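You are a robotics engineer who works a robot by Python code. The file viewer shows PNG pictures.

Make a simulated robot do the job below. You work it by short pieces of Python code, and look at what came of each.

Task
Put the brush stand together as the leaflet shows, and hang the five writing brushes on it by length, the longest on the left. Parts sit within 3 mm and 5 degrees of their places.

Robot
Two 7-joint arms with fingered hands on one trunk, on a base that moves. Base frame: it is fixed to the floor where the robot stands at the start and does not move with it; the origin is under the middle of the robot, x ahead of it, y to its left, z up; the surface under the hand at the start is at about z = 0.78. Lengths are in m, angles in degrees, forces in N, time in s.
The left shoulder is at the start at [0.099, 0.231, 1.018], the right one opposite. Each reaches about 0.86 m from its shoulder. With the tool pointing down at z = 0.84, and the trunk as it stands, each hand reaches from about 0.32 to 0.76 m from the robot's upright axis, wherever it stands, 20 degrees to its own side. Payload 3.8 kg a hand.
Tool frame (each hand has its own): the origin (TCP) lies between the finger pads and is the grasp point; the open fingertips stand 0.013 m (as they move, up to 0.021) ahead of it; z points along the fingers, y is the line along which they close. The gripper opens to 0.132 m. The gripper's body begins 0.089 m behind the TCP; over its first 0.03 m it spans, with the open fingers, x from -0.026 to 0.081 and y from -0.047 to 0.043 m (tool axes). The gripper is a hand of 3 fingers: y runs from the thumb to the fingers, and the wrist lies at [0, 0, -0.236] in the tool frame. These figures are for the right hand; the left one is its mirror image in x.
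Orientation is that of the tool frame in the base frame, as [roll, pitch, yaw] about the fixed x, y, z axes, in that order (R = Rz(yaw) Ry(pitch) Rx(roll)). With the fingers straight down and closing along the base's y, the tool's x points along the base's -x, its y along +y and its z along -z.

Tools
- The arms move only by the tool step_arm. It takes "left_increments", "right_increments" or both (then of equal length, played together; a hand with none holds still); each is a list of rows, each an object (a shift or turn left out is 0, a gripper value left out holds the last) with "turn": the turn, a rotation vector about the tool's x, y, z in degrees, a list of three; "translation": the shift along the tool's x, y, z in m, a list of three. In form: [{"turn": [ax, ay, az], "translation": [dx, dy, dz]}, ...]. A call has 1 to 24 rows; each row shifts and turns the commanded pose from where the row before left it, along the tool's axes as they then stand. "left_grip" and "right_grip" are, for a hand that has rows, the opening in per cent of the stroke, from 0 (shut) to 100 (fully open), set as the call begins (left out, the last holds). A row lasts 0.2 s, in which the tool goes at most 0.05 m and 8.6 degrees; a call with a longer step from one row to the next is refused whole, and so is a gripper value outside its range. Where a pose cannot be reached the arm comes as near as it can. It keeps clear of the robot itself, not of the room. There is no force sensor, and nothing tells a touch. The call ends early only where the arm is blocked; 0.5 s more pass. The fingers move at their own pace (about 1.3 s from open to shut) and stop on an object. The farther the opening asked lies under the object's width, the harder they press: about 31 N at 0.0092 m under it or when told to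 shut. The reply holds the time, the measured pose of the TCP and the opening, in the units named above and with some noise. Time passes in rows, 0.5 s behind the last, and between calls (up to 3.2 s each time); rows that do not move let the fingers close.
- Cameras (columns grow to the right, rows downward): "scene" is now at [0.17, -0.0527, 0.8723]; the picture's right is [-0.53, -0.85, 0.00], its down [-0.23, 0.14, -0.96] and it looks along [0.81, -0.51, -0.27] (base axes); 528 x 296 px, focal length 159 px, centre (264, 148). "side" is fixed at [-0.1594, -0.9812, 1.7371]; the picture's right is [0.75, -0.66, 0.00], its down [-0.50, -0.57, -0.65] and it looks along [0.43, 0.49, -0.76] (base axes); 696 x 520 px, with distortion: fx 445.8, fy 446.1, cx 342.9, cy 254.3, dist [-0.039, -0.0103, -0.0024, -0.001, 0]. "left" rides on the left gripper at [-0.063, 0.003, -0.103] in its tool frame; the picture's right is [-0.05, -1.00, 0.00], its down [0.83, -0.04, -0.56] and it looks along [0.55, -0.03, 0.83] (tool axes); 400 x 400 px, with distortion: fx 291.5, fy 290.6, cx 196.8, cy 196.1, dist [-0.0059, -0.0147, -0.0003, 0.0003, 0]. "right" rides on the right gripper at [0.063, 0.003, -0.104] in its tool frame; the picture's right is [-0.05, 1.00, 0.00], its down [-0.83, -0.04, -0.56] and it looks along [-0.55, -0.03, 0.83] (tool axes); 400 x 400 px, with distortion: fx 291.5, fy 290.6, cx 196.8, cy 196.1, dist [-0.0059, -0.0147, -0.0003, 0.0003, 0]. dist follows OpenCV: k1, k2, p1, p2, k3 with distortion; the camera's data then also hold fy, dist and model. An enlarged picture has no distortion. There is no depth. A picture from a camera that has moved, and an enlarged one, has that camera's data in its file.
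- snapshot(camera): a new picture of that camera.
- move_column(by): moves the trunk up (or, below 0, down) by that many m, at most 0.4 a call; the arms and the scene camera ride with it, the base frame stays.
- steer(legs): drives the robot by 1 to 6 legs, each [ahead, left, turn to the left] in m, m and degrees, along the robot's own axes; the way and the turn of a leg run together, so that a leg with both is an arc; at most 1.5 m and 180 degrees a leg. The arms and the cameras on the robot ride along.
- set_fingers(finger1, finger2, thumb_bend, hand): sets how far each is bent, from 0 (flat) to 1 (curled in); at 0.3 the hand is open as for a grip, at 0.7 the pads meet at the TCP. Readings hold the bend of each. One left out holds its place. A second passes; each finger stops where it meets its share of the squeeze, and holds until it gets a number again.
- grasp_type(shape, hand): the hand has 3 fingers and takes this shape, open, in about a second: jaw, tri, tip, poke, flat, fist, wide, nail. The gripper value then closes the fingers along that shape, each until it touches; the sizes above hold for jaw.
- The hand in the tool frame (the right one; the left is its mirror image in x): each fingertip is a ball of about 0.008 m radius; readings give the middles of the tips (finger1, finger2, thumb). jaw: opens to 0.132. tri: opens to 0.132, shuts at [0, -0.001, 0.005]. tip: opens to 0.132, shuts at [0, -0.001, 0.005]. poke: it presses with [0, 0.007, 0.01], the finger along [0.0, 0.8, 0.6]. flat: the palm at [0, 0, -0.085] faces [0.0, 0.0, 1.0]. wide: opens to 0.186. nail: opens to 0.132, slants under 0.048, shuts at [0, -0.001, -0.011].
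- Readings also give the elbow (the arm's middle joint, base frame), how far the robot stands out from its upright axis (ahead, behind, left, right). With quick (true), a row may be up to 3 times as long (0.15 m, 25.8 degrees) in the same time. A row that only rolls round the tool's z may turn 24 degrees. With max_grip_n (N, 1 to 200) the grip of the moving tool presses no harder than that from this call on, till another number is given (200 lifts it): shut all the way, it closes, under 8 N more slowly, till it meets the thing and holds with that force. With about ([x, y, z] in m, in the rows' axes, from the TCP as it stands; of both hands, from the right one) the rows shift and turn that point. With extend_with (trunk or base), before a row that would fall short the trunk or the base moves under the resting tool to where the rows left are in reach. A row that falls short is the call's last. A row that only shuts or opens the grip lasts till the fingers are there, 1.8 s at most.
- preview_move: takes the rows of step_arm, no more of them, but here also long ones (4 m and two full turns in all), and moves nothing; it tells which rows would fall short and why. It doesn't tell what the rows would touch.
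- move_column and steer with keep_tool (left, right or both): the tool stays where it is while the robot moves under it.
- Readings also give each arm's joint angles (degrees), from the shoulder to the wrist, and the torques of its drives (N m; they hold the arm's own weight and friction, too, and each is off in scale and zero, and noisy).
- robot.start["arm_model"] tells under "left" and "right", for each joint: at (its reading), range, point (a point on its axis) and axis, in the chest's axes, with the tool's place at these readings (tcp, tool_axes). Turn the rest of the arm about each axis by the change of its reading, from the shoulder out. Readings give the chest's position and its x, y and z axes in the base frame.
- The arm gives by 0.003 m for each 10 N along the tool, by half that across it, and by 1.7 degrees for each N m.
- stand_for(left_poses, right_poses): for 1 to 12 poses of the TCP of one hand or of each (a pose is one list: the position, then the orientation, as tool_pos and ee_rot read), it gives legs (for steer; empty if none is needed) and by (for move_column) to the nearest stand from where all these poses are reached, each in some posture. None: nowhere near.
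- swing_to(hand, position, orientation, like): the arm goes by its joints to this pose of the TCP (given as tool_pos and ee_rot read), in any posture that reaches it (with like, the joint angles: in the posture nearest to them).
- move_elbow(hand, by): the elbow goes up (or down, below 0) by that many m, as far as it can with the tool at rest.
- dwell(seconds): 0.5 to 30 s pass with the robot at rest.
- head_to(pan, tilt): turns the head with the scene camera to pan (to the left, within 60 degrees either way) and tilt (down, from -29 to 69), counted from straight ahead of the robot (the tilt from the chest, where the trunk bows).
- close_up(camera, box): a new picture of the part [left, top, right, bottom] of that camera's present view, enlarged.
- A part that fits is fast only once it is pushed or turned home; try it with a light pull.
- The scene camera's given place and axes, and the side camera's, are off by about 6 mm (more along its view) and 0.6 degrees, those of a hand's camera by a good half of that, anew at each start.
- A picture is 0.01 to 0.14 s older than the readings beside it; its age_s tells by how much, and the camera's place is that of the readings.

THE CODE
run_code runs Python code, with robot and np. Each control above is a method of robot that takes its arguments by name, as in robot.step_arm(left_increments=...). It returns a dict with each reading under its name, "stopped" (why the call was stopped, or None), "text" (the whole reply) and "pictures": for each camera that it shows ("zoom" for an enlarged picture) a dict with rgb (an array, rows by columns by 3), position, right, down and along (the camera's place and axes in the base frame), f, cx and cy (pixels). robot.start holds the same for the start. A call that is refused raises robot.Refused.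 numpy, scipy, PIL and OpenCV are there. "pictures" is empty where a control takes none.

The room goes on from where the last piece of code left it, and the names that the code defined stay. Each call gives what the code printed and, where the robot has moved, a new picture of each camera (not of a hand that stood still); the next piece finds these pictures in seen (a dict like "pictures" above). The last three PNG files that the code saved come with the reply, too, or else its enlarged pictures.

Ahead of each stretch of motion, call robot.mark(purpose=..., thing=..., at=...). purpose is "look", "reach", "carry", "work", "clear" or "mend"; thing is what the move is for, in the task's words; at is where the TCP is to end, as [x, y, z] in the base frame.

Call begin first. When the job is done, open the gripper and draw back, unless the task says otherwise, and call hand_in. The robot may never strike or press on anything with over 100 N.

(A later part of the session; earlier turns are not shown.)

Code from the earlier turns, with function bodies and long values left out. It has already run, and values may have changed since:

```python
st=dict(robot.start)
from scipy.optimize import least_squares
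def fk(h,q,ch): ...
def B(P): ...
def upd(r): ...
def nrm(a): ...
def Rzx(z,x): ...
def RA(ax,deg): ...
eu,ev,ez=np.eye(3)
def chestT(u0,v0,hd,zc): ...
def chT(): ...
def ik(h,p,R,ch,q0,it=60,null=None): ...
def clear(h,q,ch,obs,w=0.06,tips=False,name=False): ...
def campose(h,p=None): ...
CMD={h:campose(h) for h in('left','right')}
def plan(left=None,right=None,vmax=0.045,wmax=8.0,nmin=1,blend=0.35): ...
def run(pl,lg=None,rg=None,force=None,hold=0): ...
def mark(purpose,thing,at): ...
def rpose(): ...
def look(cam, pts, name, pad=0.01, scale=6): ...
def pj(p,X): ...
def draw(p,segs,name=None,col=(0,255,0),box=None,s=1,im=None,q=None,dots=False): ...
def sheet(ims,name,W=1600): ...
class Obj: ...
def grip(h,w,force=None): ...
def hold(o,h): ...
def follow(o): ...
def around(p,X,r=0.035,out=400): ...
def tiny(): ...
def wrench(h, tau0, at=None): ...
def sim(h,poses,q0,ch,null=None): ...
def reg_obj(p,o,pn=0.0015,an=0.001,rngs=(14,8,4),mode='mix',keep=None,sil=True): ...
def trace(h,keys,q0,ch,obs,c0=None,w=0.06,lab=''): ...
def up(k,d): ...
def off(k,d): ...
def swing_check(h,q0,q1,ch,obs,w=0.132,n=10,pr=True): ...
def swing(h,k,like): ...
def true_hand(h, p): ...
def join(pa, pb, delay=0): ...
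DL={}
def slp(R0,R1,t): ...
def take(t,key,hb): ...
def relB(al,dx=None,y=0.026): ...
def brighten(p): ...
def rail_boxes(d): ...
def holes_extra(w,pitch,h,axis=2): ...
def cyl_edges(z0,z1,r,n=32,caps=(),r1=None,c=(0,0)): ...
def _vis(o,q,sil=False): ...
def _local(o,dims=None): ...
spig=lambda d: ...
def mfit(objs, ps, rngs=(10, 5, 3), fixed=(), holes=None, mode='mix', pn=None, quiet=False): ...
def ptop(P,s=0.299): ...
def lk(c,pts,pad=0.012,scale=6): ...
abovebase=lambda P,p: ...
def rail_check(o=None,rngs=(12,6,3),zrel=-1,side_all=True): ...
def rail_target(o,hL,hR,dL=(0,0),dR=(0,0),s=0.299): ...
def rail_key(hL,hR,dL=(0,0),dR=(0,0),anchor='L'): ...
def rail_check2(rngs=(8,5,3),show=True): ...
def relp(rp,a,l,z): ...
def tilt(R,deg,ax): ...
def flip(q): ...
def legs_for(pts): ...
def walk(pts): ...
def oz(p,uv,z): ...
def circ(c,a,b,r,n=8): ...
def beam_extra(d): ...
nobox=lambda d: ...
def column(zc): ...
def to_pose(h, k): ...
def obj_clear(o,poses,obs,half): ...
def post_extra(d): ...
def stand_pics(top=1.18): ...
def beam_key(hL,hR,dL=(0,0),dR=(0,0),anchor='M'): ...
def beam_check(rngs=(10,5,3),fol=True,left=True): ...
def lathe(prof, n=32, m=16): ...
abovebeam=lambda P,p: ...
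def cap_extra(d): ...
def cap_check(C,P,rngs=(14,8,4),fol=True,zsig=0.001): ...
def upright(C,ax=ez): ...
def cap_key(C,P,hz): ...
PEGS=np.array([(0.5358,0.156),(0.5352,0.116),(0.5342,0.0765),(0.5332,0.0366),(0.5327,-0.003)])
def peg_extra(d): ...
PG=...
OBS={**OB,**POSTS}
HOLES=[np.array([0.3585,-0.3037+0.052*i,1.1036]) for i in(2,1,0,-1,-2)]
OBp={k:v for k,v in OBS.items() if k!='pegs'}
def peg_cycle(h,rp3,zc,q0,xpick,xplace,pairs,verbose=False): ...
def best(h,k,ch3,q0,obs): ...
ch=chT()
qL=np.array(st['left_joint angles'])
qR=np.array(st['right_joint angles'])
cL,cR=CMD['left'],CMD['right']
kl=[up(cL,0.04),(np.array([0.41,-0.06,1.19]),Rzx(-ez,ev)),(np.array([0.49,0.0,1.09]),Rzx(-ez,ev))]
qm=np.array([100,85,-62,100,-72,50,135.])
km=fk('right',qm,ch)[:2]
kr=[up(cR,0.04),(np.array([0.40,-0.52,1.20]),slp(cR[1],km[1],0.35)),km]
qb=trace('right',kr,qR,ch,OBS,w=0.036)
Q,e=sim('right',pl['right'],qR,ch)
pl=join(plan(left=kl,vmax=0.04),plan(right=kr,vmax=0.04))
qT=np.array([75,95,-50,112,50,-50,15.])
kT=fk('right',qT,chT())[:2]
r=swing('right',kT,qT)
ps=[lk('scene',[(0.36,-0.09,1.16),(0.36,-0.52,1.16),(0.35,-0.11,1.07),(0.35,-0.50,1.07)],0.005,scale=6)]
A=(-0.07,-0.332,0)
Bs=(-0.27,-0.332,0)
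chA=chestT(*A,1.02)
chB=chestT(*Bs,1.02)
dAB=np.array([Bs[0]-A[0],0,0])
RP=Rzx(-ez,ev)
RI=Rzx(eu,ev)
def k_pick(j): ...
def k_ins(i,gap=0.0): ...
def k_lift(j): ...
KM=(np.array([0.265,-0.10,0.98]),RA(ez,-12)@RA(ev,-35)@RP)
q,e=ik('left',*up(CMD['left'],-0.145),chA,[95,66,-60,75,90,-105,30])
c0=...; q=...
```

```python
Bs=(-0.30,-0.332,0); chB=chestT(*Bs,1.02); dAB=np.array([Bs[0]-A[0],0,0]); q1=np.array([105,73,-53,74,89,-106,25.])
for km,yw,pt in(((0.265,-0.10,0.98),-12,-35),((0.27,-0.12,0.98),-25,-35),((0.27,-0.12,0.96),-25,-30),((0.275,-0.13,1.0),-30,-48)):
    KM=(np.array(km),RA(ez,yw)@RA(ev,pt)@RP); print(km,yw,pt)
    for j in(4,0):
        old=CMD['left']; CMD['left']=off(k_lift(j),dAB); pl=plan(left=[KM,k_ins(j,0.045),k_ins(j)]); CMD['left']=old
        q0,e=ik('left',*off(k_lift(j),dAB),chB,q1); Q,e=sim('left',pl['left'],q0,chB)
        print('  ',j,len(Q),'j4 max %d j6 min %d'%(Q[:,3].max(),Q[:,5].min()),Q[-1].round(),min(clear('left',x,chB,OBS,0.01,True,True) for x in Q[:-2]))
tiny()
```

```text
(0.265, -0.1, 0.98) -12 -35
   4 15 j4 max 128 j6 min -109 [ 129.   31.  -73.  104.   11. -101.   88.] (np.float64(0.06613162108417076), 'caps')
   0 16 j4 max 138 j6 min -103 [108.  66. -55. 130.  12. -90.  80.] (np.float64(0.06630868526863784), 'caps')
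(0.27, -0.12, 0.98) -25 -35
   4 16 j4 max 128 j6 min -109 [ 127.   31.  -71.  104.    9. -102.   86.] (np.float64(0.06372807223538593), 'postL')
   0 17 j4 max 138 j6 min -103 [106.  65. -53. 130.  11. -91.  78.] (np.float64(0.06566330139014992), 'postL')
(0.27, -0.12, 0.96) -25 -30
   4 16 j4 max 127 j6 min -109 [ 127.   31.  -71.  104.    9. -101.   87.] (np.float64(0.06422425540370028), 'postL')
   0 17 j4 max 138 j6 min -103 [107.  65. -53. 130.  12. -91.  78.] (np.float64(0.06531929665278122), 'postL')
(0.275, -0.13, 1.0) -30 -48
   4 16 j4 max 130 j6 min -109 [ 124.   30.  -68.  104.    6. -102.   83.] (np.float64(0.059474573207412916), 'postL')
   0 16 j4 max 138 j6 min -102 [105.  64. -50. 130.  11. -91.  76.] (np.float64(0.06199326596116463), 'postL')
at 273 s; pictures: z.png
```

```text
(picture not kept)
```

```python
KM=(np.array((0.265,-0.10,0.98)),RA(ez,-12)@RA(ev,-35)@RP)
mark('reach','peg',k_pick(4)[0])
column(1.02)
upd(robot.head_to(pan=8,tilt=-25))
k=up(k_pick(4),0.03)
trace('left',[k],np.array(st['left_joint angles']),chT(),OBp,w=0.02)
run(plan(left=[k],vmax=0.035),lg=0.022,hold=1)
DL.pop('left',None)
def peg_extra(d):
    rt,lt,rc,hc,rs,zh,rh,ht=d   # origin: underside of the collar; z toward the head
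    out=lathe([(rc,0),(rc,hc)])+cyl_edges(hc,zh-0.001,rs)+lathe([(rh-0.0015,zh-0.0012),(rh,zh),(rh,ht-0.0014),(rh-0.0014,ht)])
    return out
for o in PG: o.extra=peg_extra; o.dims=np.array([0.0029,0.014,0.006,0.002,0.003,0.031,0.006,0.0375])
pl_=look('left',[np.r_[PEGS[4],0.8]+(x,y,0) for x in(-0.025,0.025) for y in(-0.025,0.13)]+[np.r_[PEGS[1],0.84]],'peg_l1',0.003)
pb=lk('side',[np.r_[PEGS[j],z] for j in(0,4) for z in(0.78,0.85)],0.02); pa=lk('scene',[np.r_[PEGS[j],z] for j in(0,4) for z in(0.78,0.85)],0.02)
ims=[]
for p,s in((pl_,0.9),(pb,1.3),(pa,1.5)):
    im=draw(p,[],s=s)
    for o in PG: im=o.show(p,im,s=s)
    ims.append(im)
sheet(ims,'a.png',1700)
```

```text
left [0.4897 0.0004 0.9467] [ 107.   74.  -44.   84.   92. -115.   36.]
right [ 0.546  -0.7192  1.0256] [ 59. 114. -18. 121.  54. -45.  23.]
chest [-0.019 -0.33   1.016]
 left 3 rows q [ 102   69  -48   77   85 -107   31] elb [0.27 0.12 1.02] min clear 107 stand_beam @0 end 114 margin 2 jump 3 err 0.0
left at [ 0.5316 -0.0022  0.8664] err [-1.1  0.8 -0.6] [-0.05  0.02  0.06] w 0.0234 q [ 104   70  -53   77   88 -103   31] elb [0.267 0.122 1.034]
at 278 s; pictures: scene, right, left, side, a.png
```

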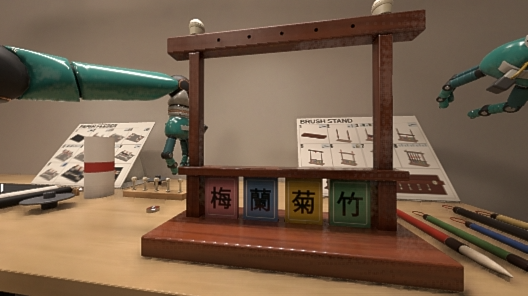

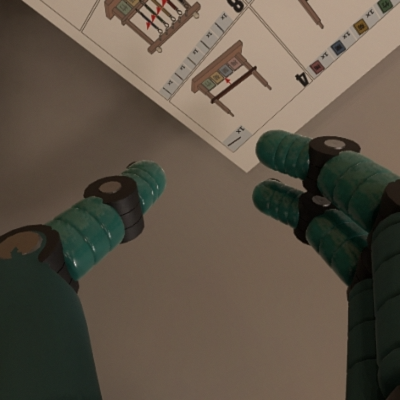

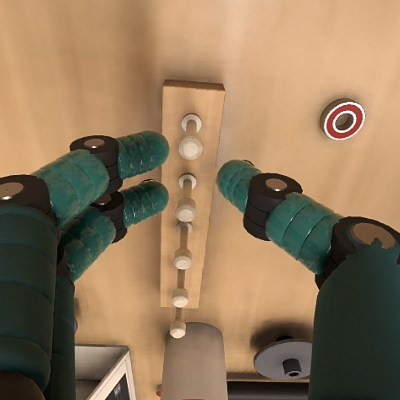

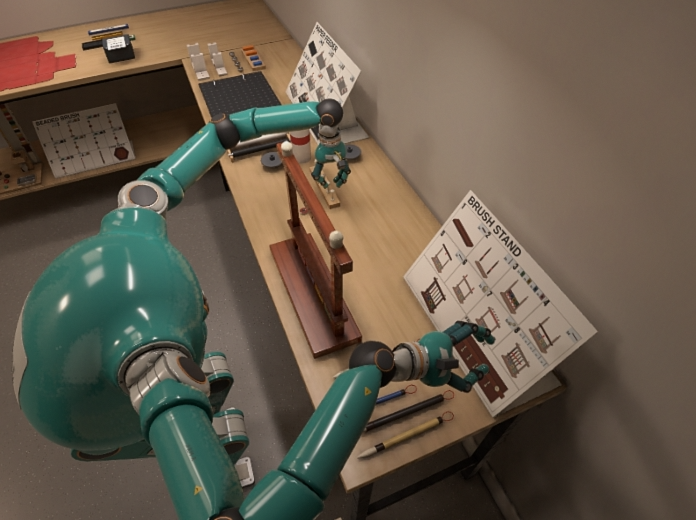

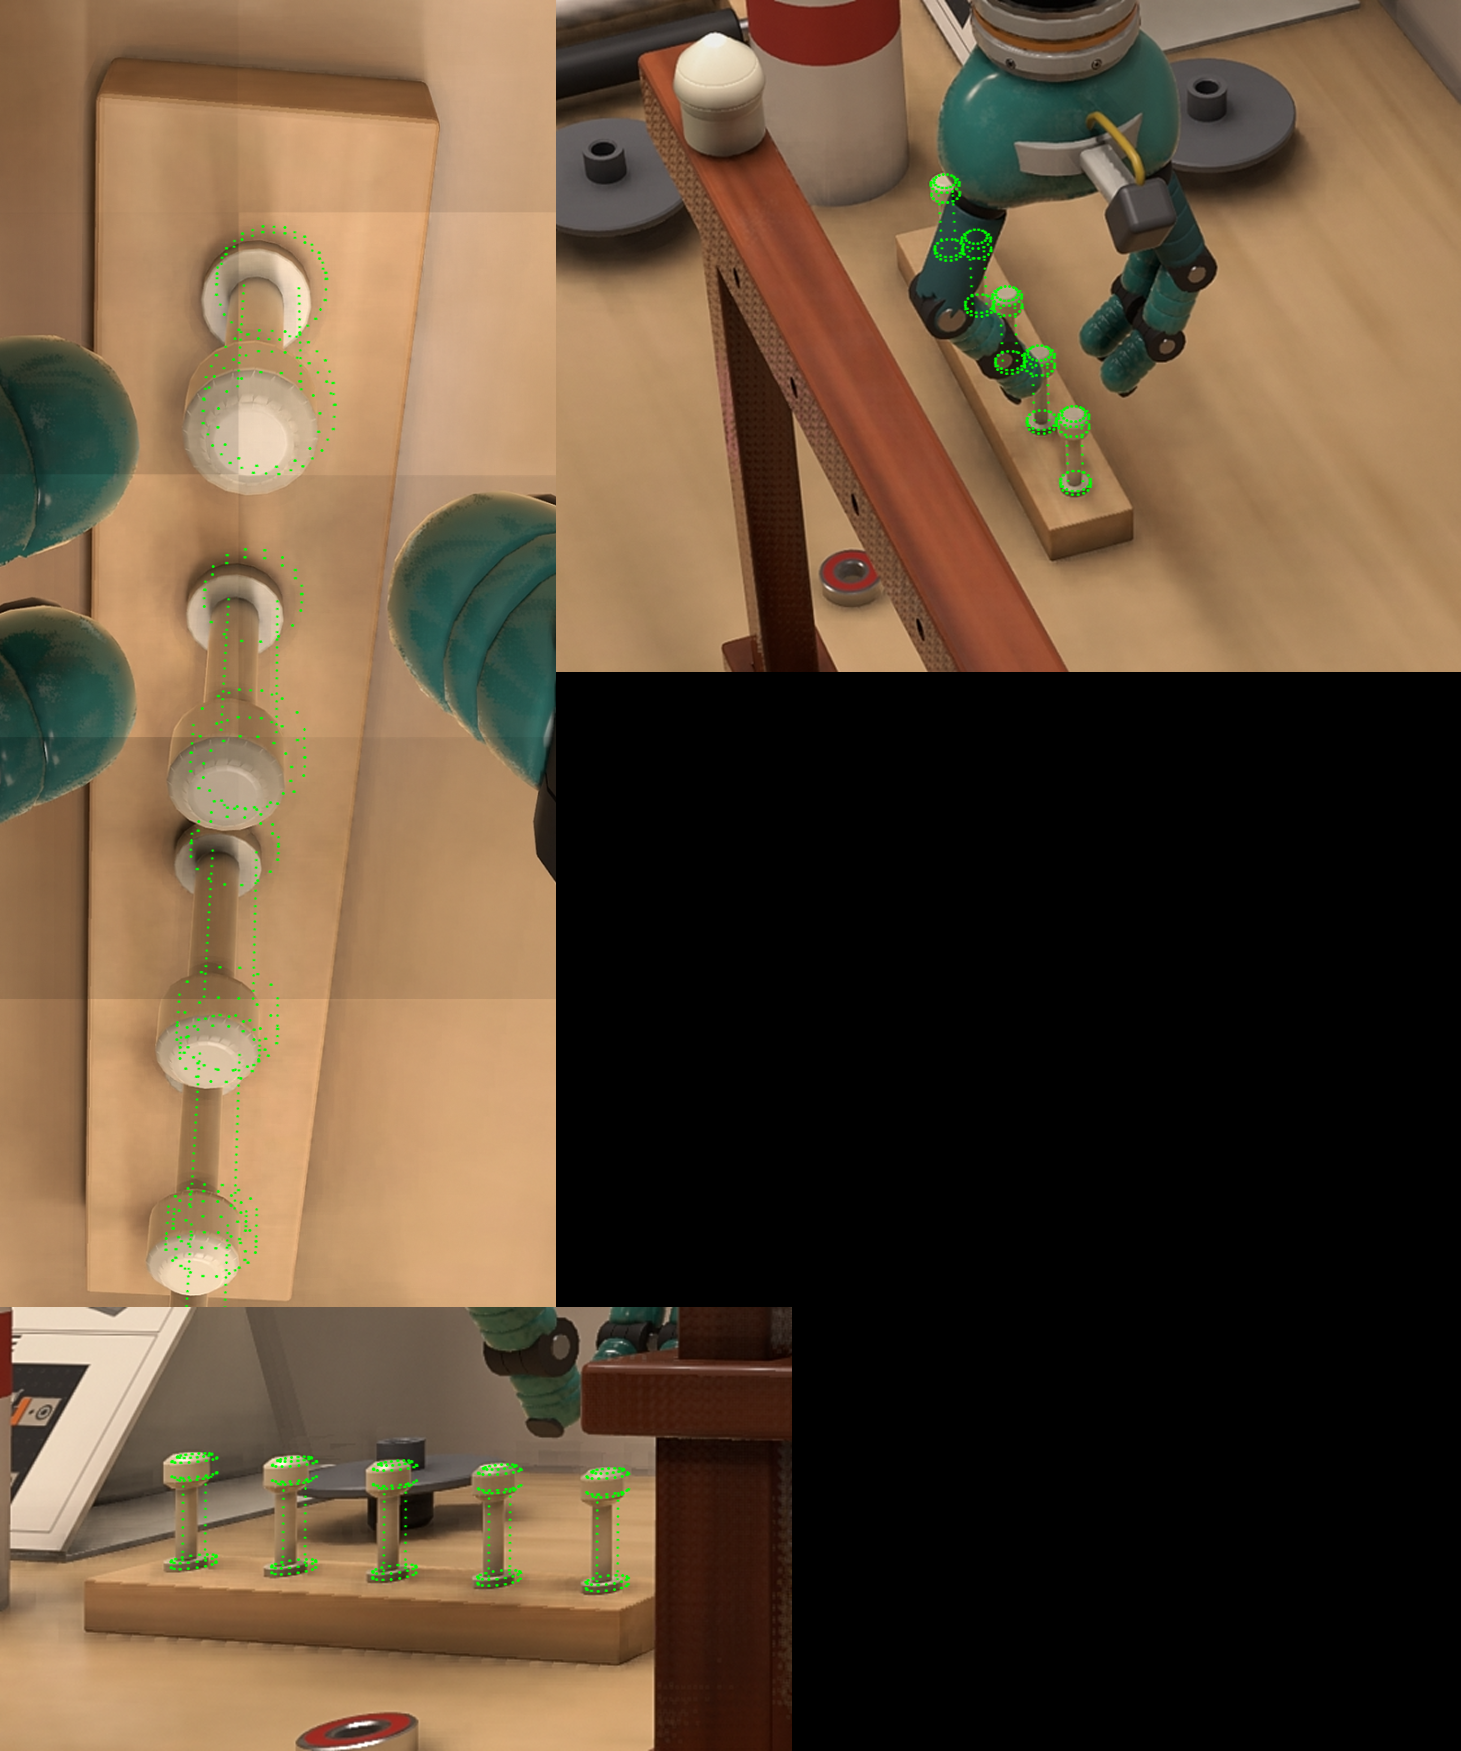

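```python
def row_extra(n0,n1):
    def f(d):
        E=peg_extra(d); return [(a+ev*0.04*i,b+ev*0.04*i,m,n) for i in range(n0,n1) for a,b,m,n in E]
    return f
yaw=-np.degrees(np.arctan2(PEGS[0][0]-PEGS[4][0],PEGS[0][1]-PEGS[4][1]))
ROW=Obj(nobox,PG[0].dims,np.r_[PEGS[4],0.798]+(0.0017,0.0018,0),RA(ez,yaw),extra=row_extra(0,4))
ROW.fit([pl_],rngs=(12,6,4),prior=((0.004,0.004,0.003),(0.002,0.002,0.01)),sil=True,mode='mix')
ROW.fit([pl_],rngs=(5,3),dims=True,prior=((0.004,0.004,0.003),(0.002,0.002,0.01)),sil=True,mode='mix')
print(campose('left')[0], st['left_fingertips'])
sheet([ROW.show(pl_,s=1.1)],'a.png')
```

```text
p [ 0.5343 -0.0013  0.7992] moved [-0.1 -0.1  1.2] [-0.04  0.03 -0.39] n,med [(409, 1.07)] 
Traceback (most recent call last):
  File "code179", line 8, in <module>
    ROW.fit([pl_],rngs=(5,3),dims=True,prior=((0.004,0.004,0.003),(0.002,0.002,0.01)),sil=True,mode='mix')
    ~~~~~~~^^^^^^^^^^^^^^^^^^^^^^^^^^^^^^^^^^^^^^^^^^^^^^^^^^^^^^^^^^^^^^^^^^^^^^^^^^^^^^^^^^^^^^^^^^^^^^^
  File "code35", line 19, in _fit
    r=least_squares(f,np.zeros(6+nd),x_scale=0.001); x=r.x
  File "code35", line 18, in f
    return np.concatenate([rob(eres(q,S,E),max(1.0,rg/4))/3 for q,E in zip(qs,Es)]+[(o.p+x[:3]-p0)@frame/pp,(Rot.from_rotvec(x[3:6])*Rot.from_matrix(o.R@R0.T)).as_rotvec()@frame/pr,(x[6:]+(o.dims-d0)[:nd])/0.002])
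                               ~~~~^^^^^^^
  File "code28", line 22, in eres
    i=E[:,0].astype(int); P=segs[i,0]+(segs[i,1]-segs[i,0])*E[:,1:2]
                            ~~~~^^^^^
IndexError: index 640 is out of bounds for axis 0 with size 640
at 278 s; pictures: none, as the robot has not moved
```

```python
def lathe2(prof,sides,rings,n=32,m=12):
    out=[]; e=lambda t:np.array([np.cos(t),np.sin(t),0]); P=[(0,prof[0][1])]+list(prof)+[(0,prof[-1][1])]
    def nn(i,t): (ra,za),(rb,zb)=P[i],P[i+1]; return nrm(e(t)*(zb-za)+ez*(ra-rb))
    for i in sides:
        (ra,za),(rb,zb)=P[i+1],P[i+2]
        for t in np.arange(n)*2*np.pi/n: out.append((e(t)*ra+ez*za,e(t)*rb+ez*zb,nn(i+1,t-np.pi/n),nn(i+1,t+np.pi/n)))
    for i in rings:
        r,z=P[i+1]; k=2/(1+np.cos(np.pi/m))
        for t in np.arange(m)*2*np.pi/m: out.append((e(t-np.pi/m)*r*k+ez*z,e(t+np.pi/m)*r*k+ez*z,nn(i,t),nn(i+1,t)))
    return out
def peg_extra(d):
    rt,lt,rc,hc,rs,zh,rh,ht=d
    return lathe2([(rc,0),(rc,hc)],[],[0,1])+cyl_edges(hc+0.003,zh-0.012,rs)+lathe2([(rh,zh),(rh,ht-0.0014),(rh-0.0016,ht)],[0],[0,1])
ROW.extra=row_extra(0,4); ROW.dims=np.array([0.0029,0.014,0.006,0.002,0.003,0.0305,0.006,0.0375])
ROW.fit([pl_],rngs=(5,3),dims=True,prior=((0.004,0.004,0.003),(0.002,0.002,0.01)),sil=True,mode='mix')
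print(campose('left')[0], st['left_fingertips'])
sheet([ROW.show(pl_,s=1.1)],'a.png')
```

```text
p [ 0.5343 -0.0015  0.8006] moved [-0.  -0.1  1.5] [ 0.    0.05 -0.03] n,med [(434, 0.61)] [0.0029 0.014  0.0059 0.0007 0.0029 0.0281 0.0062 0.036 ]
[ 0.5316 -0.0022  0.8664] [[-0.012, 0.018, 0.0037], [0.0124, 0.018, 0.0043], [0.0, -0.0167, 0.0025]]
at 278 s; pictures: a.png
```

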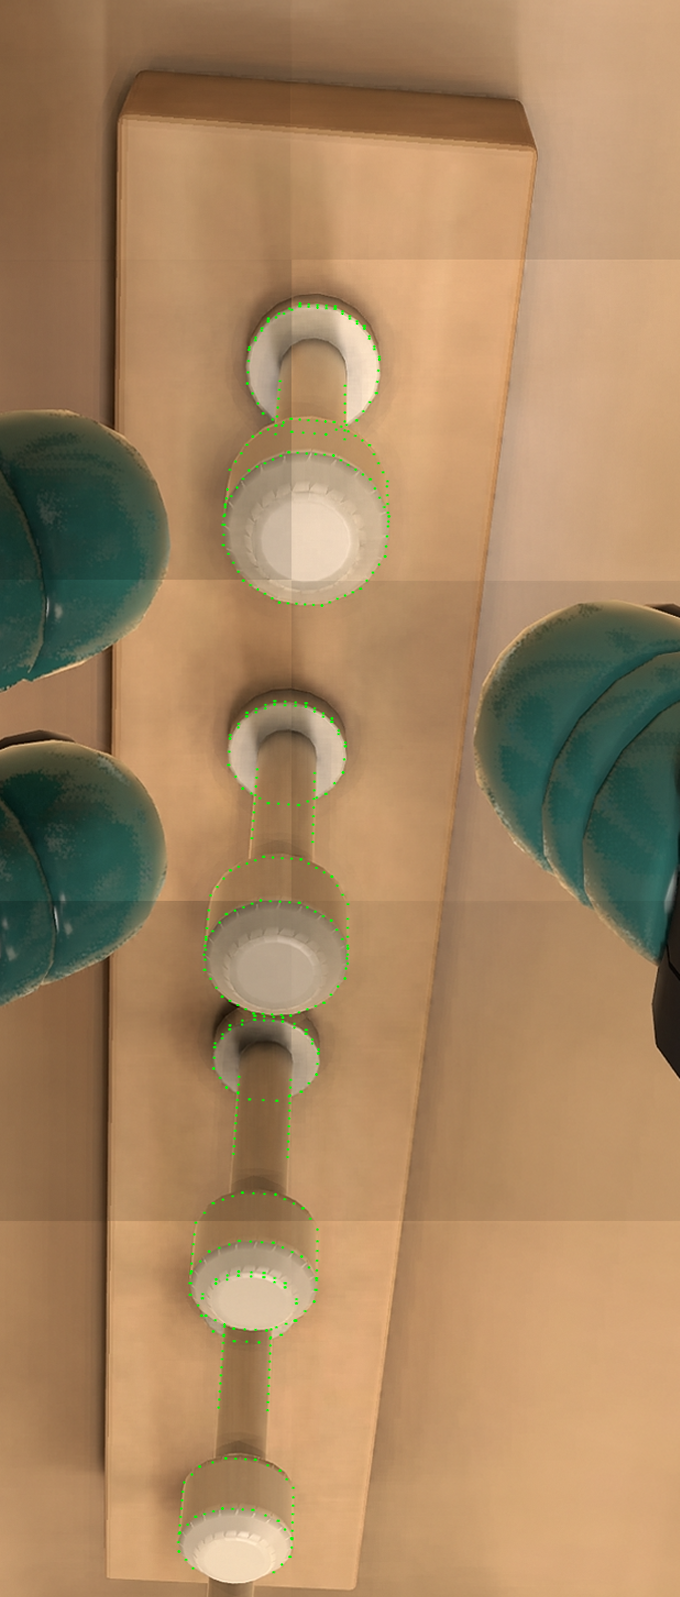

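```python
PD=np.array([0.0029,0.014,0.006,0.002,0.003,0.0294,0.0062,0.0373])
def peg_extra(d):
    rt,lt,rc,hc,rs,zh,rh,ht=d
    return lathe2([(rc,0),(rc,hc)],[],[1])+cyl_edges(hc+0.003,zh-0.012,rs)+lathe2([(rh,zh),(rh,ht-0.0014),(rh-0.0016,ht)],[0],[0,1])
ROW.p=ROW.p-(0,0,0.0013); ROW.dims=PD.copy(); ROW.extra=row_extra(0,4)
PEGS=np.array([(ROW.p+ROW.R[:,1]*0.04*(4-j))[:2] for j in range(5)]); print(PEGS)
def row_fit(j,rngs=(10,5,3)):
    n=min(j+1,4); R_=Obj(nobox,PD,np.r_[PEGS[j],ROW.p[2]],ROW.R.copy(),extra=ROWX[n])
    p=look('left',[np.r_[PEGS[j],0.8]+(x,y,0) for x in(-0.018,0.018) for y in(-0.012,0.04*(n-1)+0.01)]+[np.r_[PEGS[j-n+1],0.84]+(0,0.01,0)],'peg_l',0.003,scale=5)
    R_.fit([p],rngs=rngs,prior=((0.004,0.004,0.002 if n>1 else 0.0005),(0.002,0.002,0.005)),sil=True,mode='mix')
    c=campose('left'); hd=R_.p+(0,0,0.0327); print('head in the hand frame',((hd-c[0])@c[1]*1000).round(1))
    return R_,p,hd
ROWX={n:row_extra(0,n) for n in range(1,5)}
hd=ROW.p+(0,0,0.0327)
k=to_pose('left',(hd+(-0.0033,0,0.0036),RP)); k=(k[0]-(0,0,0.0005),k[1])
run(plan(left=[up(k,0.015),k],vmax=0.012),hold=1)
R_,p,hd=row_fit(4)
sheet([R_.show(p,s=0.8)],'a.png')
```

```text
[[ 0.5386  0.1585]
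 [ 0.5375  0.1185]
 [ 0.5364  0.0785]
 [ 0.5354  0.0385]
 [ 0.5343 -0.0015]]
left at [ 0.5321 -0.0022  0.8337] err [ 0.1  0.1 -2. ] [-0.12 -0.11  0.15] w 0.0216 q [ 100   70  -54   79   87 -100   31] elb [0.263 0.126 1.021]
p [ 0.5349 -0.0013  0.7986] moved [ 0.6  0.1 -0.7] [-0.06 -0.02  0.08] n,med [(370, 1.05)] 
head in the hand frame [0.9 2.8 2.4]
at 280 s; pictures: scene, left, side, a.png
```

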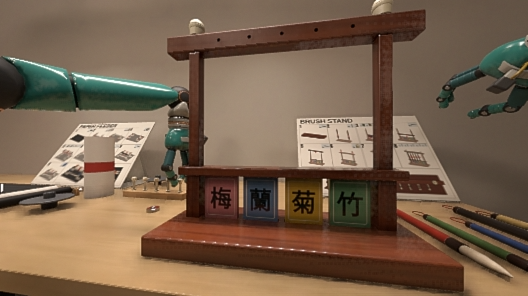

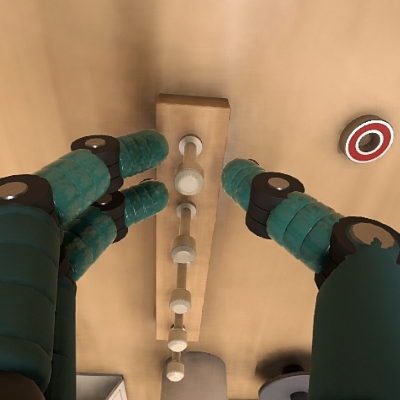

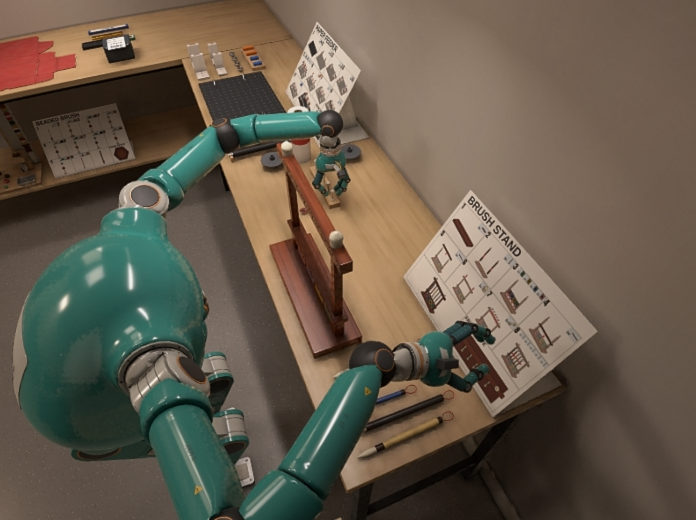

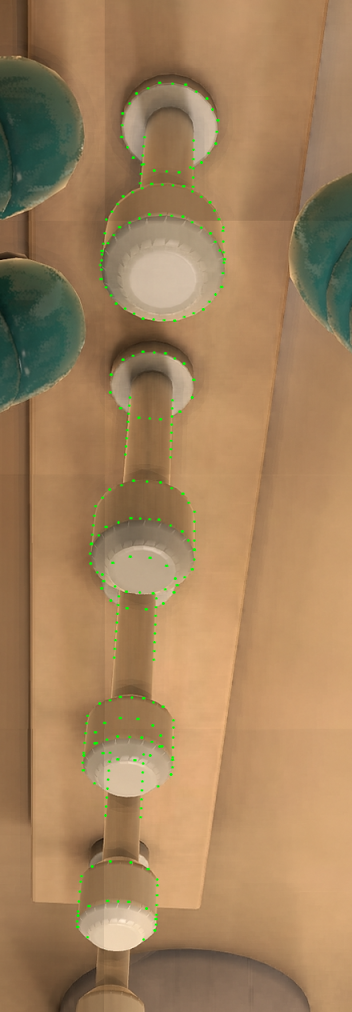

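```python
def peg_extra_full(d):
    rt,lt,rc,hc,rs,zh,rh,ht=d
    return lathe2([(rt-0.0008,-lt),(rt,-lt+0.001),(rt,-0.0075)],[1],[0])+lathe2([(rc,0),(rc,hc)],[],[0,1])+cyl_edges(hc+0.003,zh-0.002,rs)+lathe2([(rh,zh),(rh,ht-0.0014),(rh-0.0016,ht)],[0],[0,1])
PEG=Obj(nobox,PD,R_.p,np.eye(3),extra=peg_extra_full)
grip('left',0.002,10); hold(PEG,'left'); tau0=np.array(st['left_joint torques'])
mark('carry','peg',k_ins(4)[0])
run(plan(left=[up(CMD['left'],0.03)],vmax=0.008),hold=1); print(wrench('left',tau0))
follow(PEG)
box=[PEG.p+(x,y,z) for x in(-.012,.012) for y in(-.012,.012) for z in(-0.02,0.04)]
pl_=lk('left',box,0.004); pb=lk('side',box); pa=lk('scene',box)
sheet([PEG.show(p,**around(p,PEG.p+(0,0,0.012),r,550)) for p,r in((pl_,0.022),(pb,0.04),(pa,0.04))],'a.png',1700)
```

```text
left at [ 0.5321 -0.002   0.8339] err [ 0.1  0.3 -1.8] [-0.13 -0.11  0.17] w 0.0013 q [ 100   70  -54   79   87 -100   31] elb [0.263 0.126 1.021]
   tips [[-0.0116, 0.0083, 0.0063], [0.0119, 0.0093, 0.0046], [0.0003, -0.0096, 0.0036]]
left at [ 0.5332 -0.0034  0.8632] err [ 1.1 -1.1 -2.5] [-0.13 -0.1   0.2 ] w 0.0006 q [ 103   70  -53   77   88 -103   31] elb [0.271 0.122 1.031]
(array([-1. , -0.1, -0.4]), array([ 0.01, -0.21, -0.04]))
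at 283 s; pictures: scene, left, side, a.png
```

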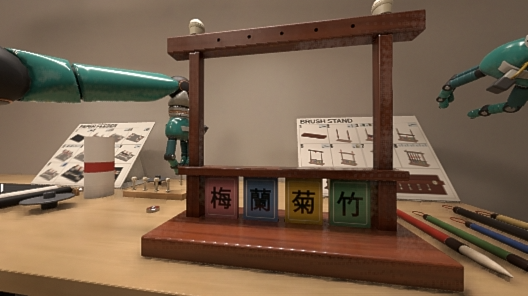

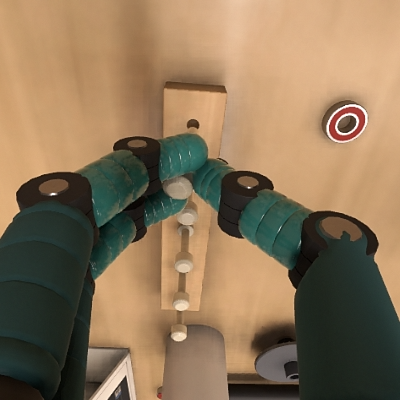

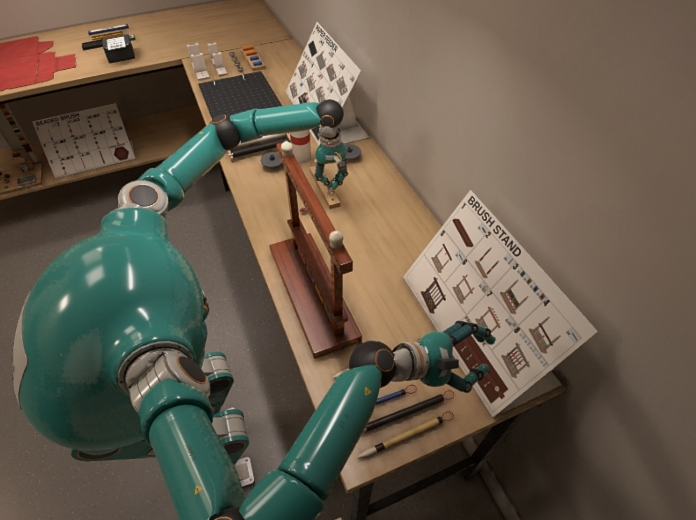

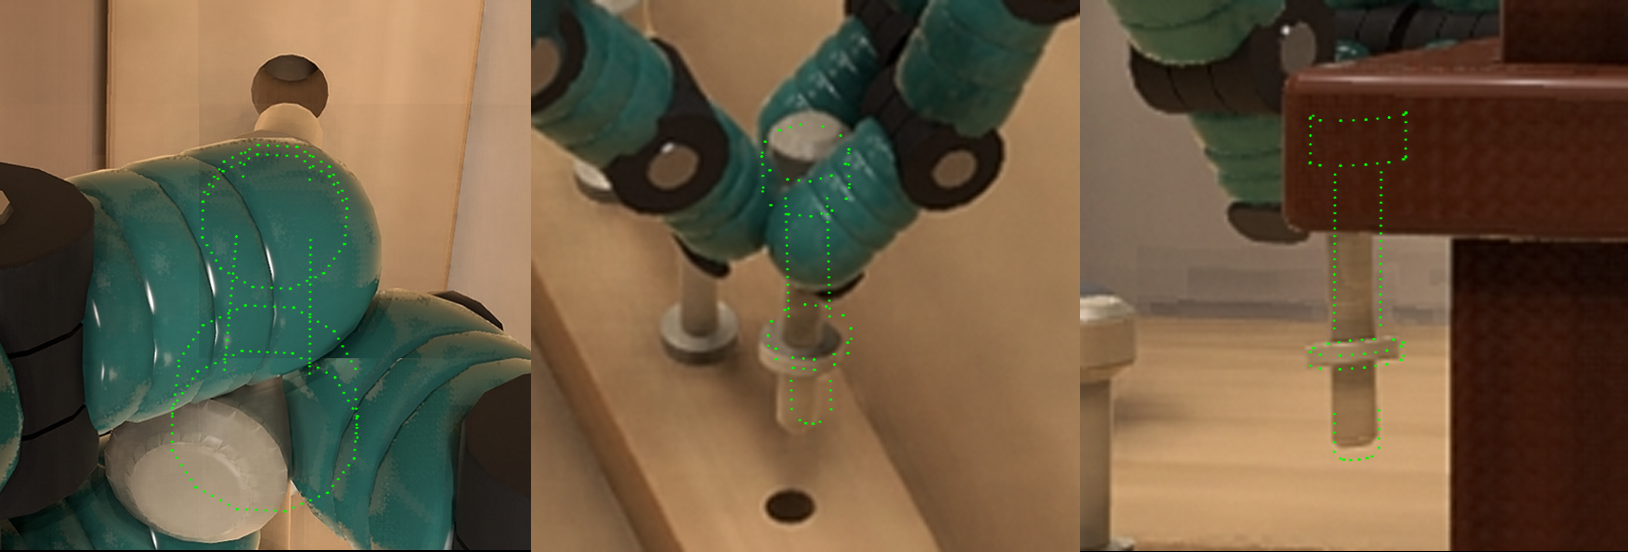

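```python
box=[PEG.p+(x,y,z) for x in(-.016,.016) for y in(-.016,.016) for z in(-0.02,0.045)]
pl_=lk('left',box,0.006); pb=lk('side',box); pa=lk('scene',box)
print(st['left_fingertips'],st['left_bend'],st['left_gripper_width'])
sheet([draw(brighten(p),[],**around(p,PEG.p+(0,0,z),r,o)) for p,r,z,o in((pl_,0.022,0.024,800),(pb,0.033,0.015,800))],'a.png',1700)
```

```text
[[-0.0117, 0.0036, 0.0045], [0.0113, 0.0102, 0.0042], [-0.0003, -0.0066, 0.0024]] [0.72, 0.69, 0.71] 0.0006
at 283 s; pictures: a.png
```

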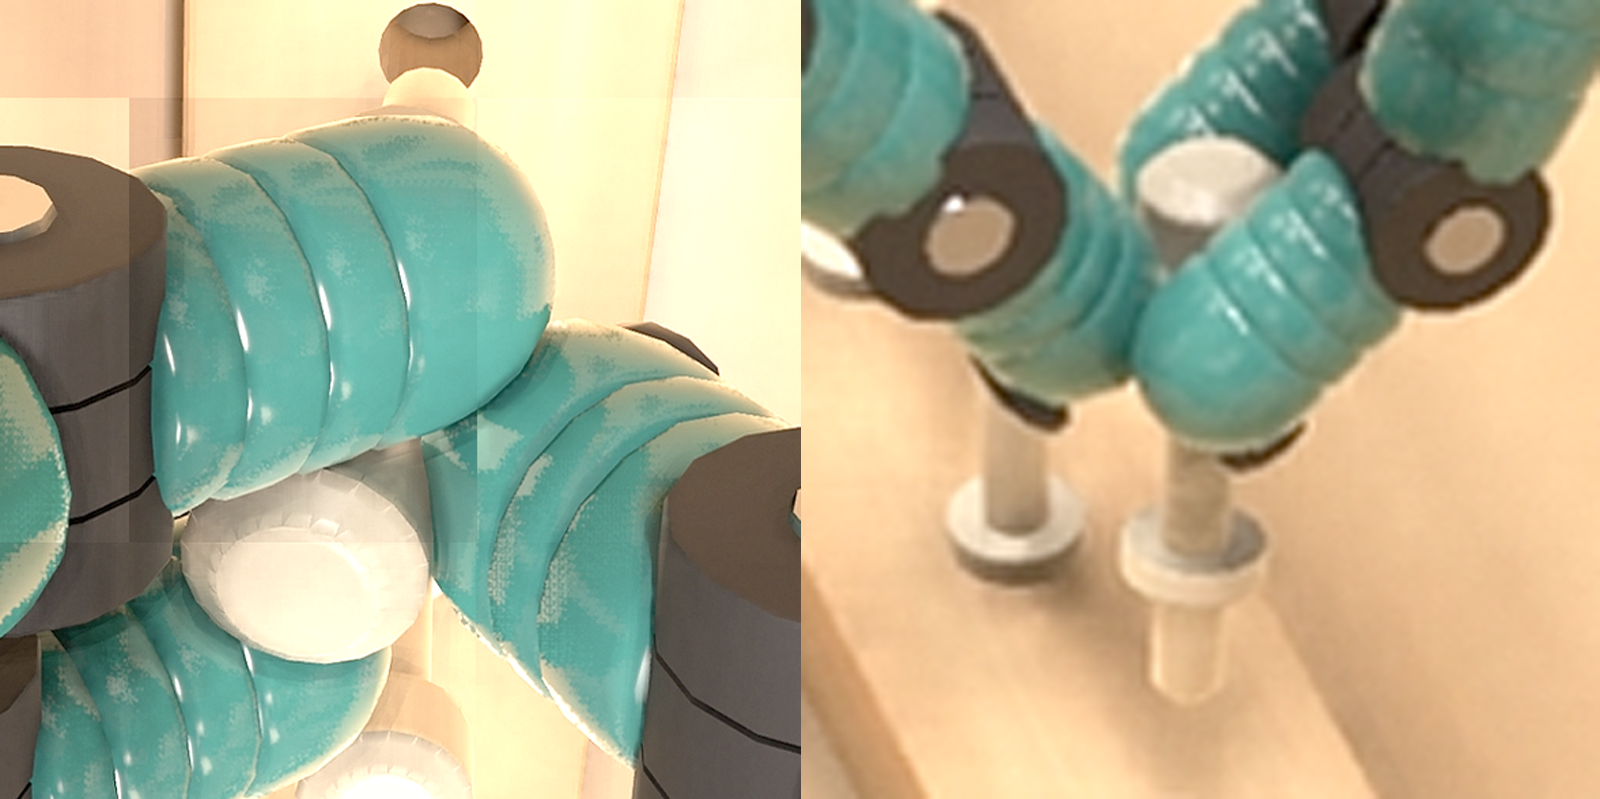

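```python
PD=np.array([0.0029,0.012,0.006,0.002,0.003,0.0294,0.0062,0.0373])
def peg_extra_full(d):
    rt,lt,rc,hc,rs,zh,rh,ht=d
    return lathe2([(rt-0.0005,-lt),(rt,-lt+0.0006),(rt,-0.004)],[1],[0])+lathe2([(rc,0),(rc,hc)],[],[0,1])+cyl_edges(hc+0.005,zh-0.004,rs)+lathe2([(rh,zh),(rh,ht-0.0014),(rh-0.0016,ht)],[0],[1])
PEG.extra=peg_extra_full; PEG.dims=PD.copy(); follow(PEG)
box=[PEG.p+(x,y,z) for x in(-.016,.016) for y in(-.016,.016) for z in(-0.02,0.045)]+[np.r_[PEGS[j],z] for j in(1,3) for z in(0.79,0.84)]
pl_=lk('left',box,0.006); pb=lk('side',box); pa=lk('scene',box)
REST=Obj(nobox,PD,np.r_[PEGS[3],0.7993],ROW.R.copy(),extra=ROWX[3])
for p in(pl_,pb,pa): reg_obj(p,REST,pn=0.003,rngs=(10,5,3))
# manual points: head top centre and tip end, then refine
ax=nrm([0.10,0.0,1]); PEG.R=Rzx(ax,eu); PEG.p=PEG.p+(-0.0002,0,0.0005)
PEG.fit([pl_,pb,pa],rngs=(14,8,4,3),prior=(0.004,0.1),sil=True,mode='mix')
print(np.degrees(PEG.R[:2,2]))
sheet([REST.show(p,PEG.show(p,**around(p,PEG.p+(0,0,0.012),r,550)),col=(0,255,255),**around(p,PEG.p+(0,0,0.012),r,550)) for p,r in((pl_,0.024),(pb,0.036),(pa,0.04))],'a.png',1700)
```

```text
cam shift [-0.6626  0.2098  1.4669] [-0.01 -0.01  0.01] 222 0.9903959404089271
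cam shift [-0. -0.  0.] [0. 0. 0.] 0 nan
cam shift [1.5005 0.3715 2.8161] [0.01 0.   0.01] 108 0.5964334241667701
p [ 0.5353 -0.0045  0.8323] moved [-0.4 -1.7  3.8] [-2.52 -2.1   1.  ] n,med [(18, 0.46), (5, 2.81), (46, 0.63)] 
[3.5841 2.5924]
at 283 s; pictures: a.png
```

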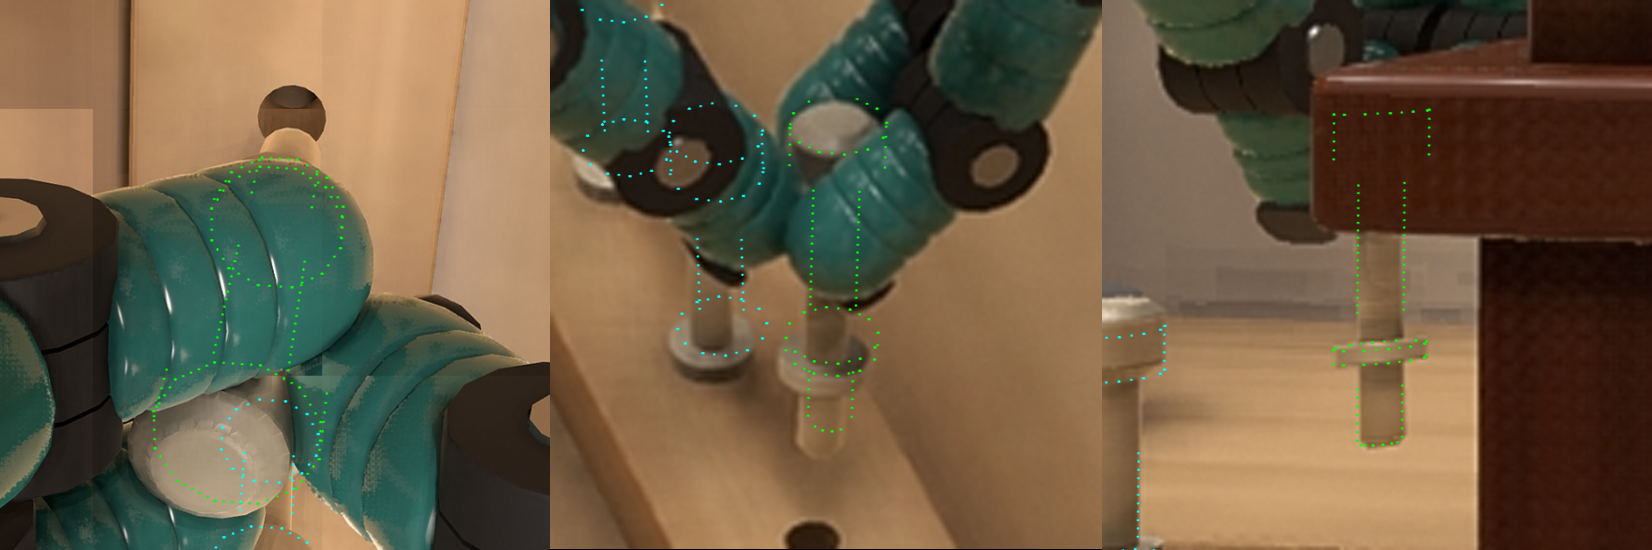

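```python
def uncrop(p,k,xy):
    l,t=max(int(k['box'][0]),0),max(int(k['box'][1]),0); return (np.array(xy,float)+.5)/k['s']-.5+(l,t)
K=[around(p,PEG.p+(0,0,0.012),r,550) for p,r in((pl_,0.024),(pb,0.036),(pa,0.04))]
# side picture: shift so that the next peg's collar fits
dpx=uncrop(pb,K[1],(711-550,347))-pj(pb,np.r_[PEGS[3],0.7993+0.002])
obs_=[(pl_,uncrop(pl_,K[0],(204,466)),0.0373),(pl_,uncrop(pl_,K[0],(291,153)),-0.012),
      (pb,uncrop(pb,K[1],(832-550,126))-dpx,0.0368),(pb,uncrop(pb,K[1],(824-550,355))-dpx,0.002),(pb,uncrop(pb,K[1],(820-550,443))-dpx,-0.012),
      (pa,uncrop(pa,K[2],(1380-1102,353)),0.001),(pa,uncrop(pa,K[2],(1383-1102,445)),-0.012),(pa,uncrop(pa,K[2],(1377-1102,240)),0.0185)]
def axis_fit(obs_,p0,a0):
    b1=nrm(np.cross(a0,[0.3,0.5,0.8])); b2=np.cross(a0,b1)
    def f(x):
        a=nrm(a0+b1*x[3]+b2*x[4]); return np.concatenate([(pj(p,p0+x[:3]+a*s)-uv)*((B(p0)-p['position'])@p['along'])/p['f']*1000 for p,uv,s in obs_])
    r=least_squares(f,np.zeros(5),x_scale=0.001); print('res mm',r.fun.round(1)); return p0+r.x[:3],nrm(a0+b1*r.x[3]+b2*r.x[4])
pp_,aa=axis_fit(obs_,PEG.p,ez)
PEG.p=pp_; PEG.R=Rzx(aa,eu); print(np.degrees(aa[:2]))
tr=true_hand('left',pl_); PEG.rel=(tr[1].T@(PEG.p-tr[0]),tr[1].T@PEG.R); PEG.h='left'
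print('collar',PEG.rel[0]*1000,'axis',PEG.rel[1][:,2],'head mid',(PEG.rel[0]+PEG.rel[1][:,2]*0.0327)*1000)
sheet([PEG.show(p,**k) for p,k in zip((pl_,pb,pa),K)],'a.png',1700)
```

```text
res mm [ 0.2  0.4 -0.2  0.3  0.3  0.4 -0.   0.2 -0.   0.4  0.   0.3 -0.   0.1  0.  -0.8]
[6.1001 6.5817]
collar [-1.0012  3.1822 32.9509] axis [ 0.1134  0.1088 -0.9876] head mid [2.7069 6.7401 0.6572]
at 283 s; pictures: a.png
```

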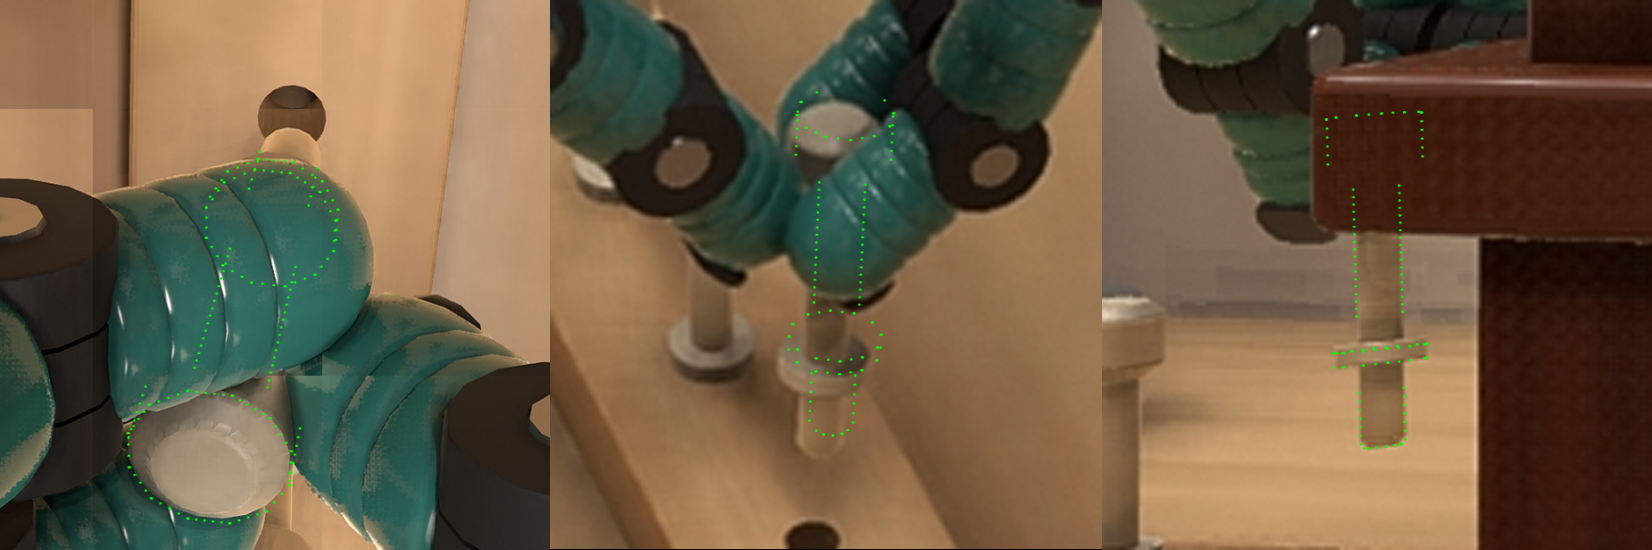

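```python
e1=oz(pl_,uncrop(pl_,K[0],(258,118)),0.7993); e2=oz(pl_,uncrop(pl_,K[0],(326,118)),0.7993); hc=(e1+e2)/2; print('hole',hc,np.linalg.norm(e1-e2))
tip=PEG.p-0.012*PEG.R[:,2]; print('tip',tip)
d=hc-tip; print(d*1000)
mark('mend','peg',campose('left')[0]+d-(0,0,0.010))
k1=off(CMD['left'],d+(0,0,0.002))
run(plan(left=[off(k1,(0,0,0.008)),k1],vmax=0.008),hold=1); tau0=np.array(st['left_joint torques'])
follow(PEG)
box=[PEG.p+(x,y,z) for x in(-.016,.016) for y in(-.016,.016) for z in(-0.025,0.02)]
pl_=lk('left',box,0.006); pb=lk('side',box); pa=lk('scene',box)
sheet([draw(brighten(p),[],**around(p,PEG.p+(0,0,-0.008),r,550)) for p,r in((pl_,0.016),(pb,0.02),(pa,0.02))],'a.png',1700)
```

```text
hole [ 0.5343 -0.0021  0.7993] 0.007491753175436242
tip [ 0.5345 -0.0056  0.8199]
[ -0.1839   3.5278 -20.5861]
left at [0.5314 0.0009 0.8455] err [-0.5 -0.3 -1.6] [-0.08 -0.06  0.23] w 0.0006 q [ 102   70  -52   78   87 -102   31] elb [0.267 0.121 1.023]
at 284 s; pictures: scene, left, side, a.png
```

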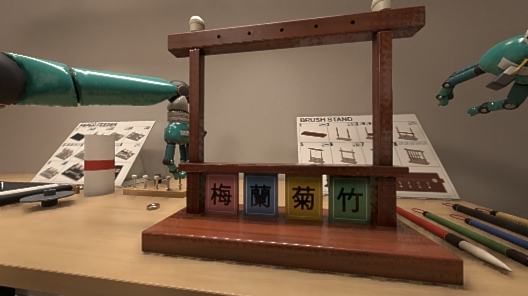

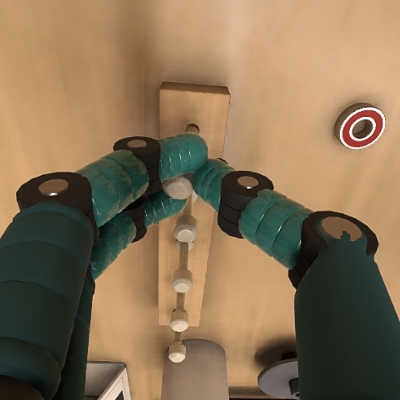

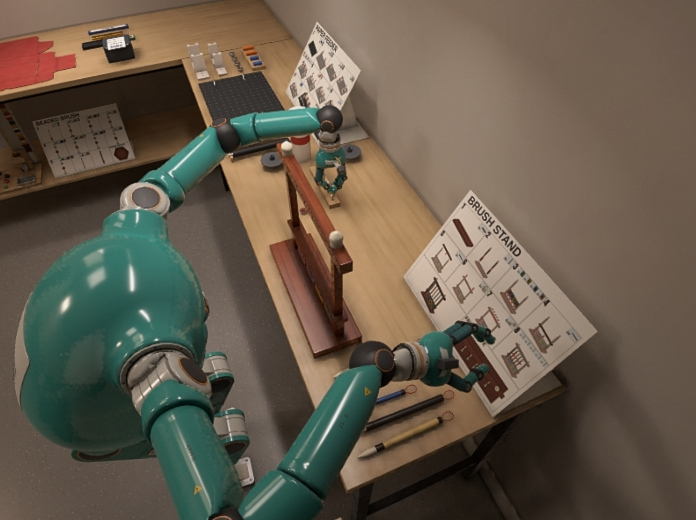

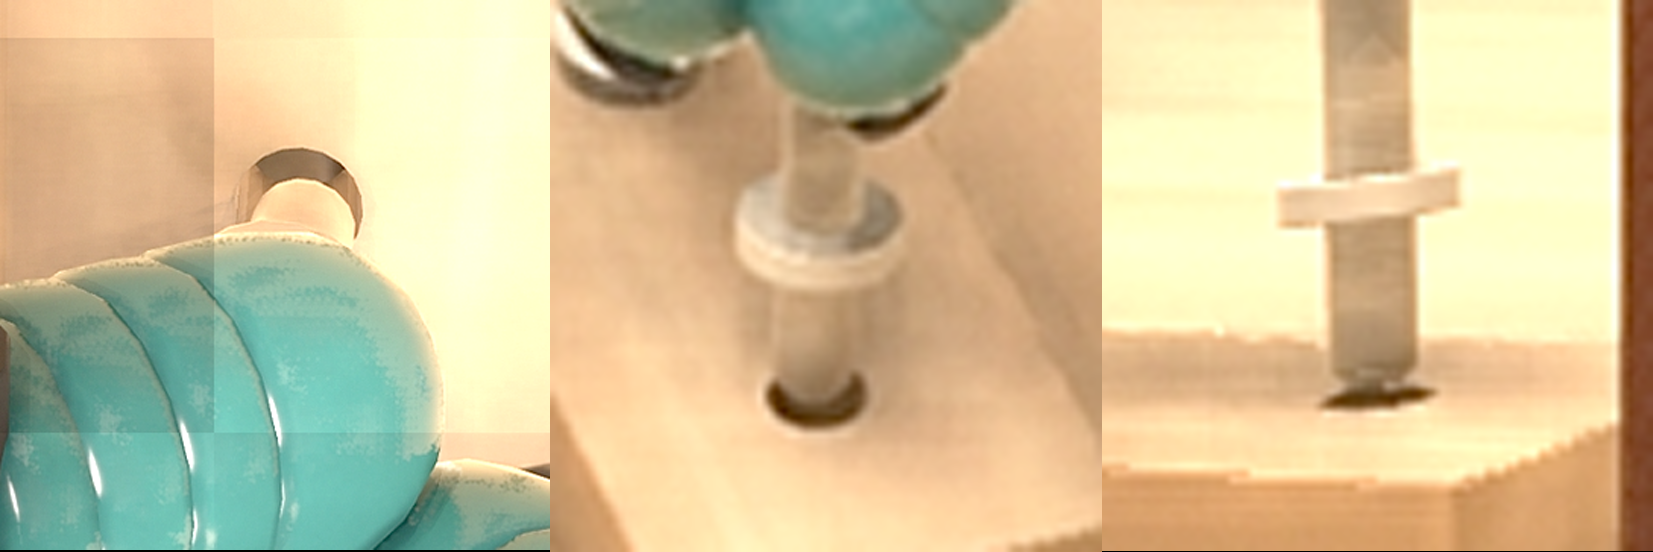

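```python
k2=off(CMD['left'],(-0.0004,-0.0008,-0.0095))
run(plan(left=[k2],vmax=0.004)); print(wrench('left',tau0))
grip('left',0.020)
R_,p,hd=row_fit(4)
pb=lk('side',box); pa=lk('scene',box)
sheet([R_.show(p,s=0.8)]+[draw(brighten(p),[],**around(p,R_.p+(0,0,0.015),r,550)) for p,r in((pb,0.035),(pa,0.035))],'a.png',1700)
```

```text
left at [ 0.5315 -0.0002  0.8357] err [ 0.  -0.6 -1.9] [-0.03 -0.05  0.22] w 0.0006 q [ 101   70  -52   79   87 -101   31] elb [0.269 0.126 1.016]
(array([-0.4,  0.4, -1.4]), array([-0.14,  0.02,  0.1 ]))
left at [ 0.5316 -0.0003  0.8356] err [ 0.2 -0.7 -2. ] [-0.05 -0.06  0.22] w 0.0237 q [ 100   70  -52   79   87 -101   31] elb [0.269 0.126 1.016]
   tips [[-0.0125, 0.0226, 0.006], [0.012, 0.0187, 0.005], [-0.0006, -0.019, 0.0036]]
p [ 0.5347 -0.0003  0.7987] moved [ 0.4  1.2 -0.7] [-0.01 -0.02 -0.08] n,med [(92, 1.11)] 
head in the hand frame [0.1 3.  4.3]
at 287 s; pictures: scene, left, side, a.png
```

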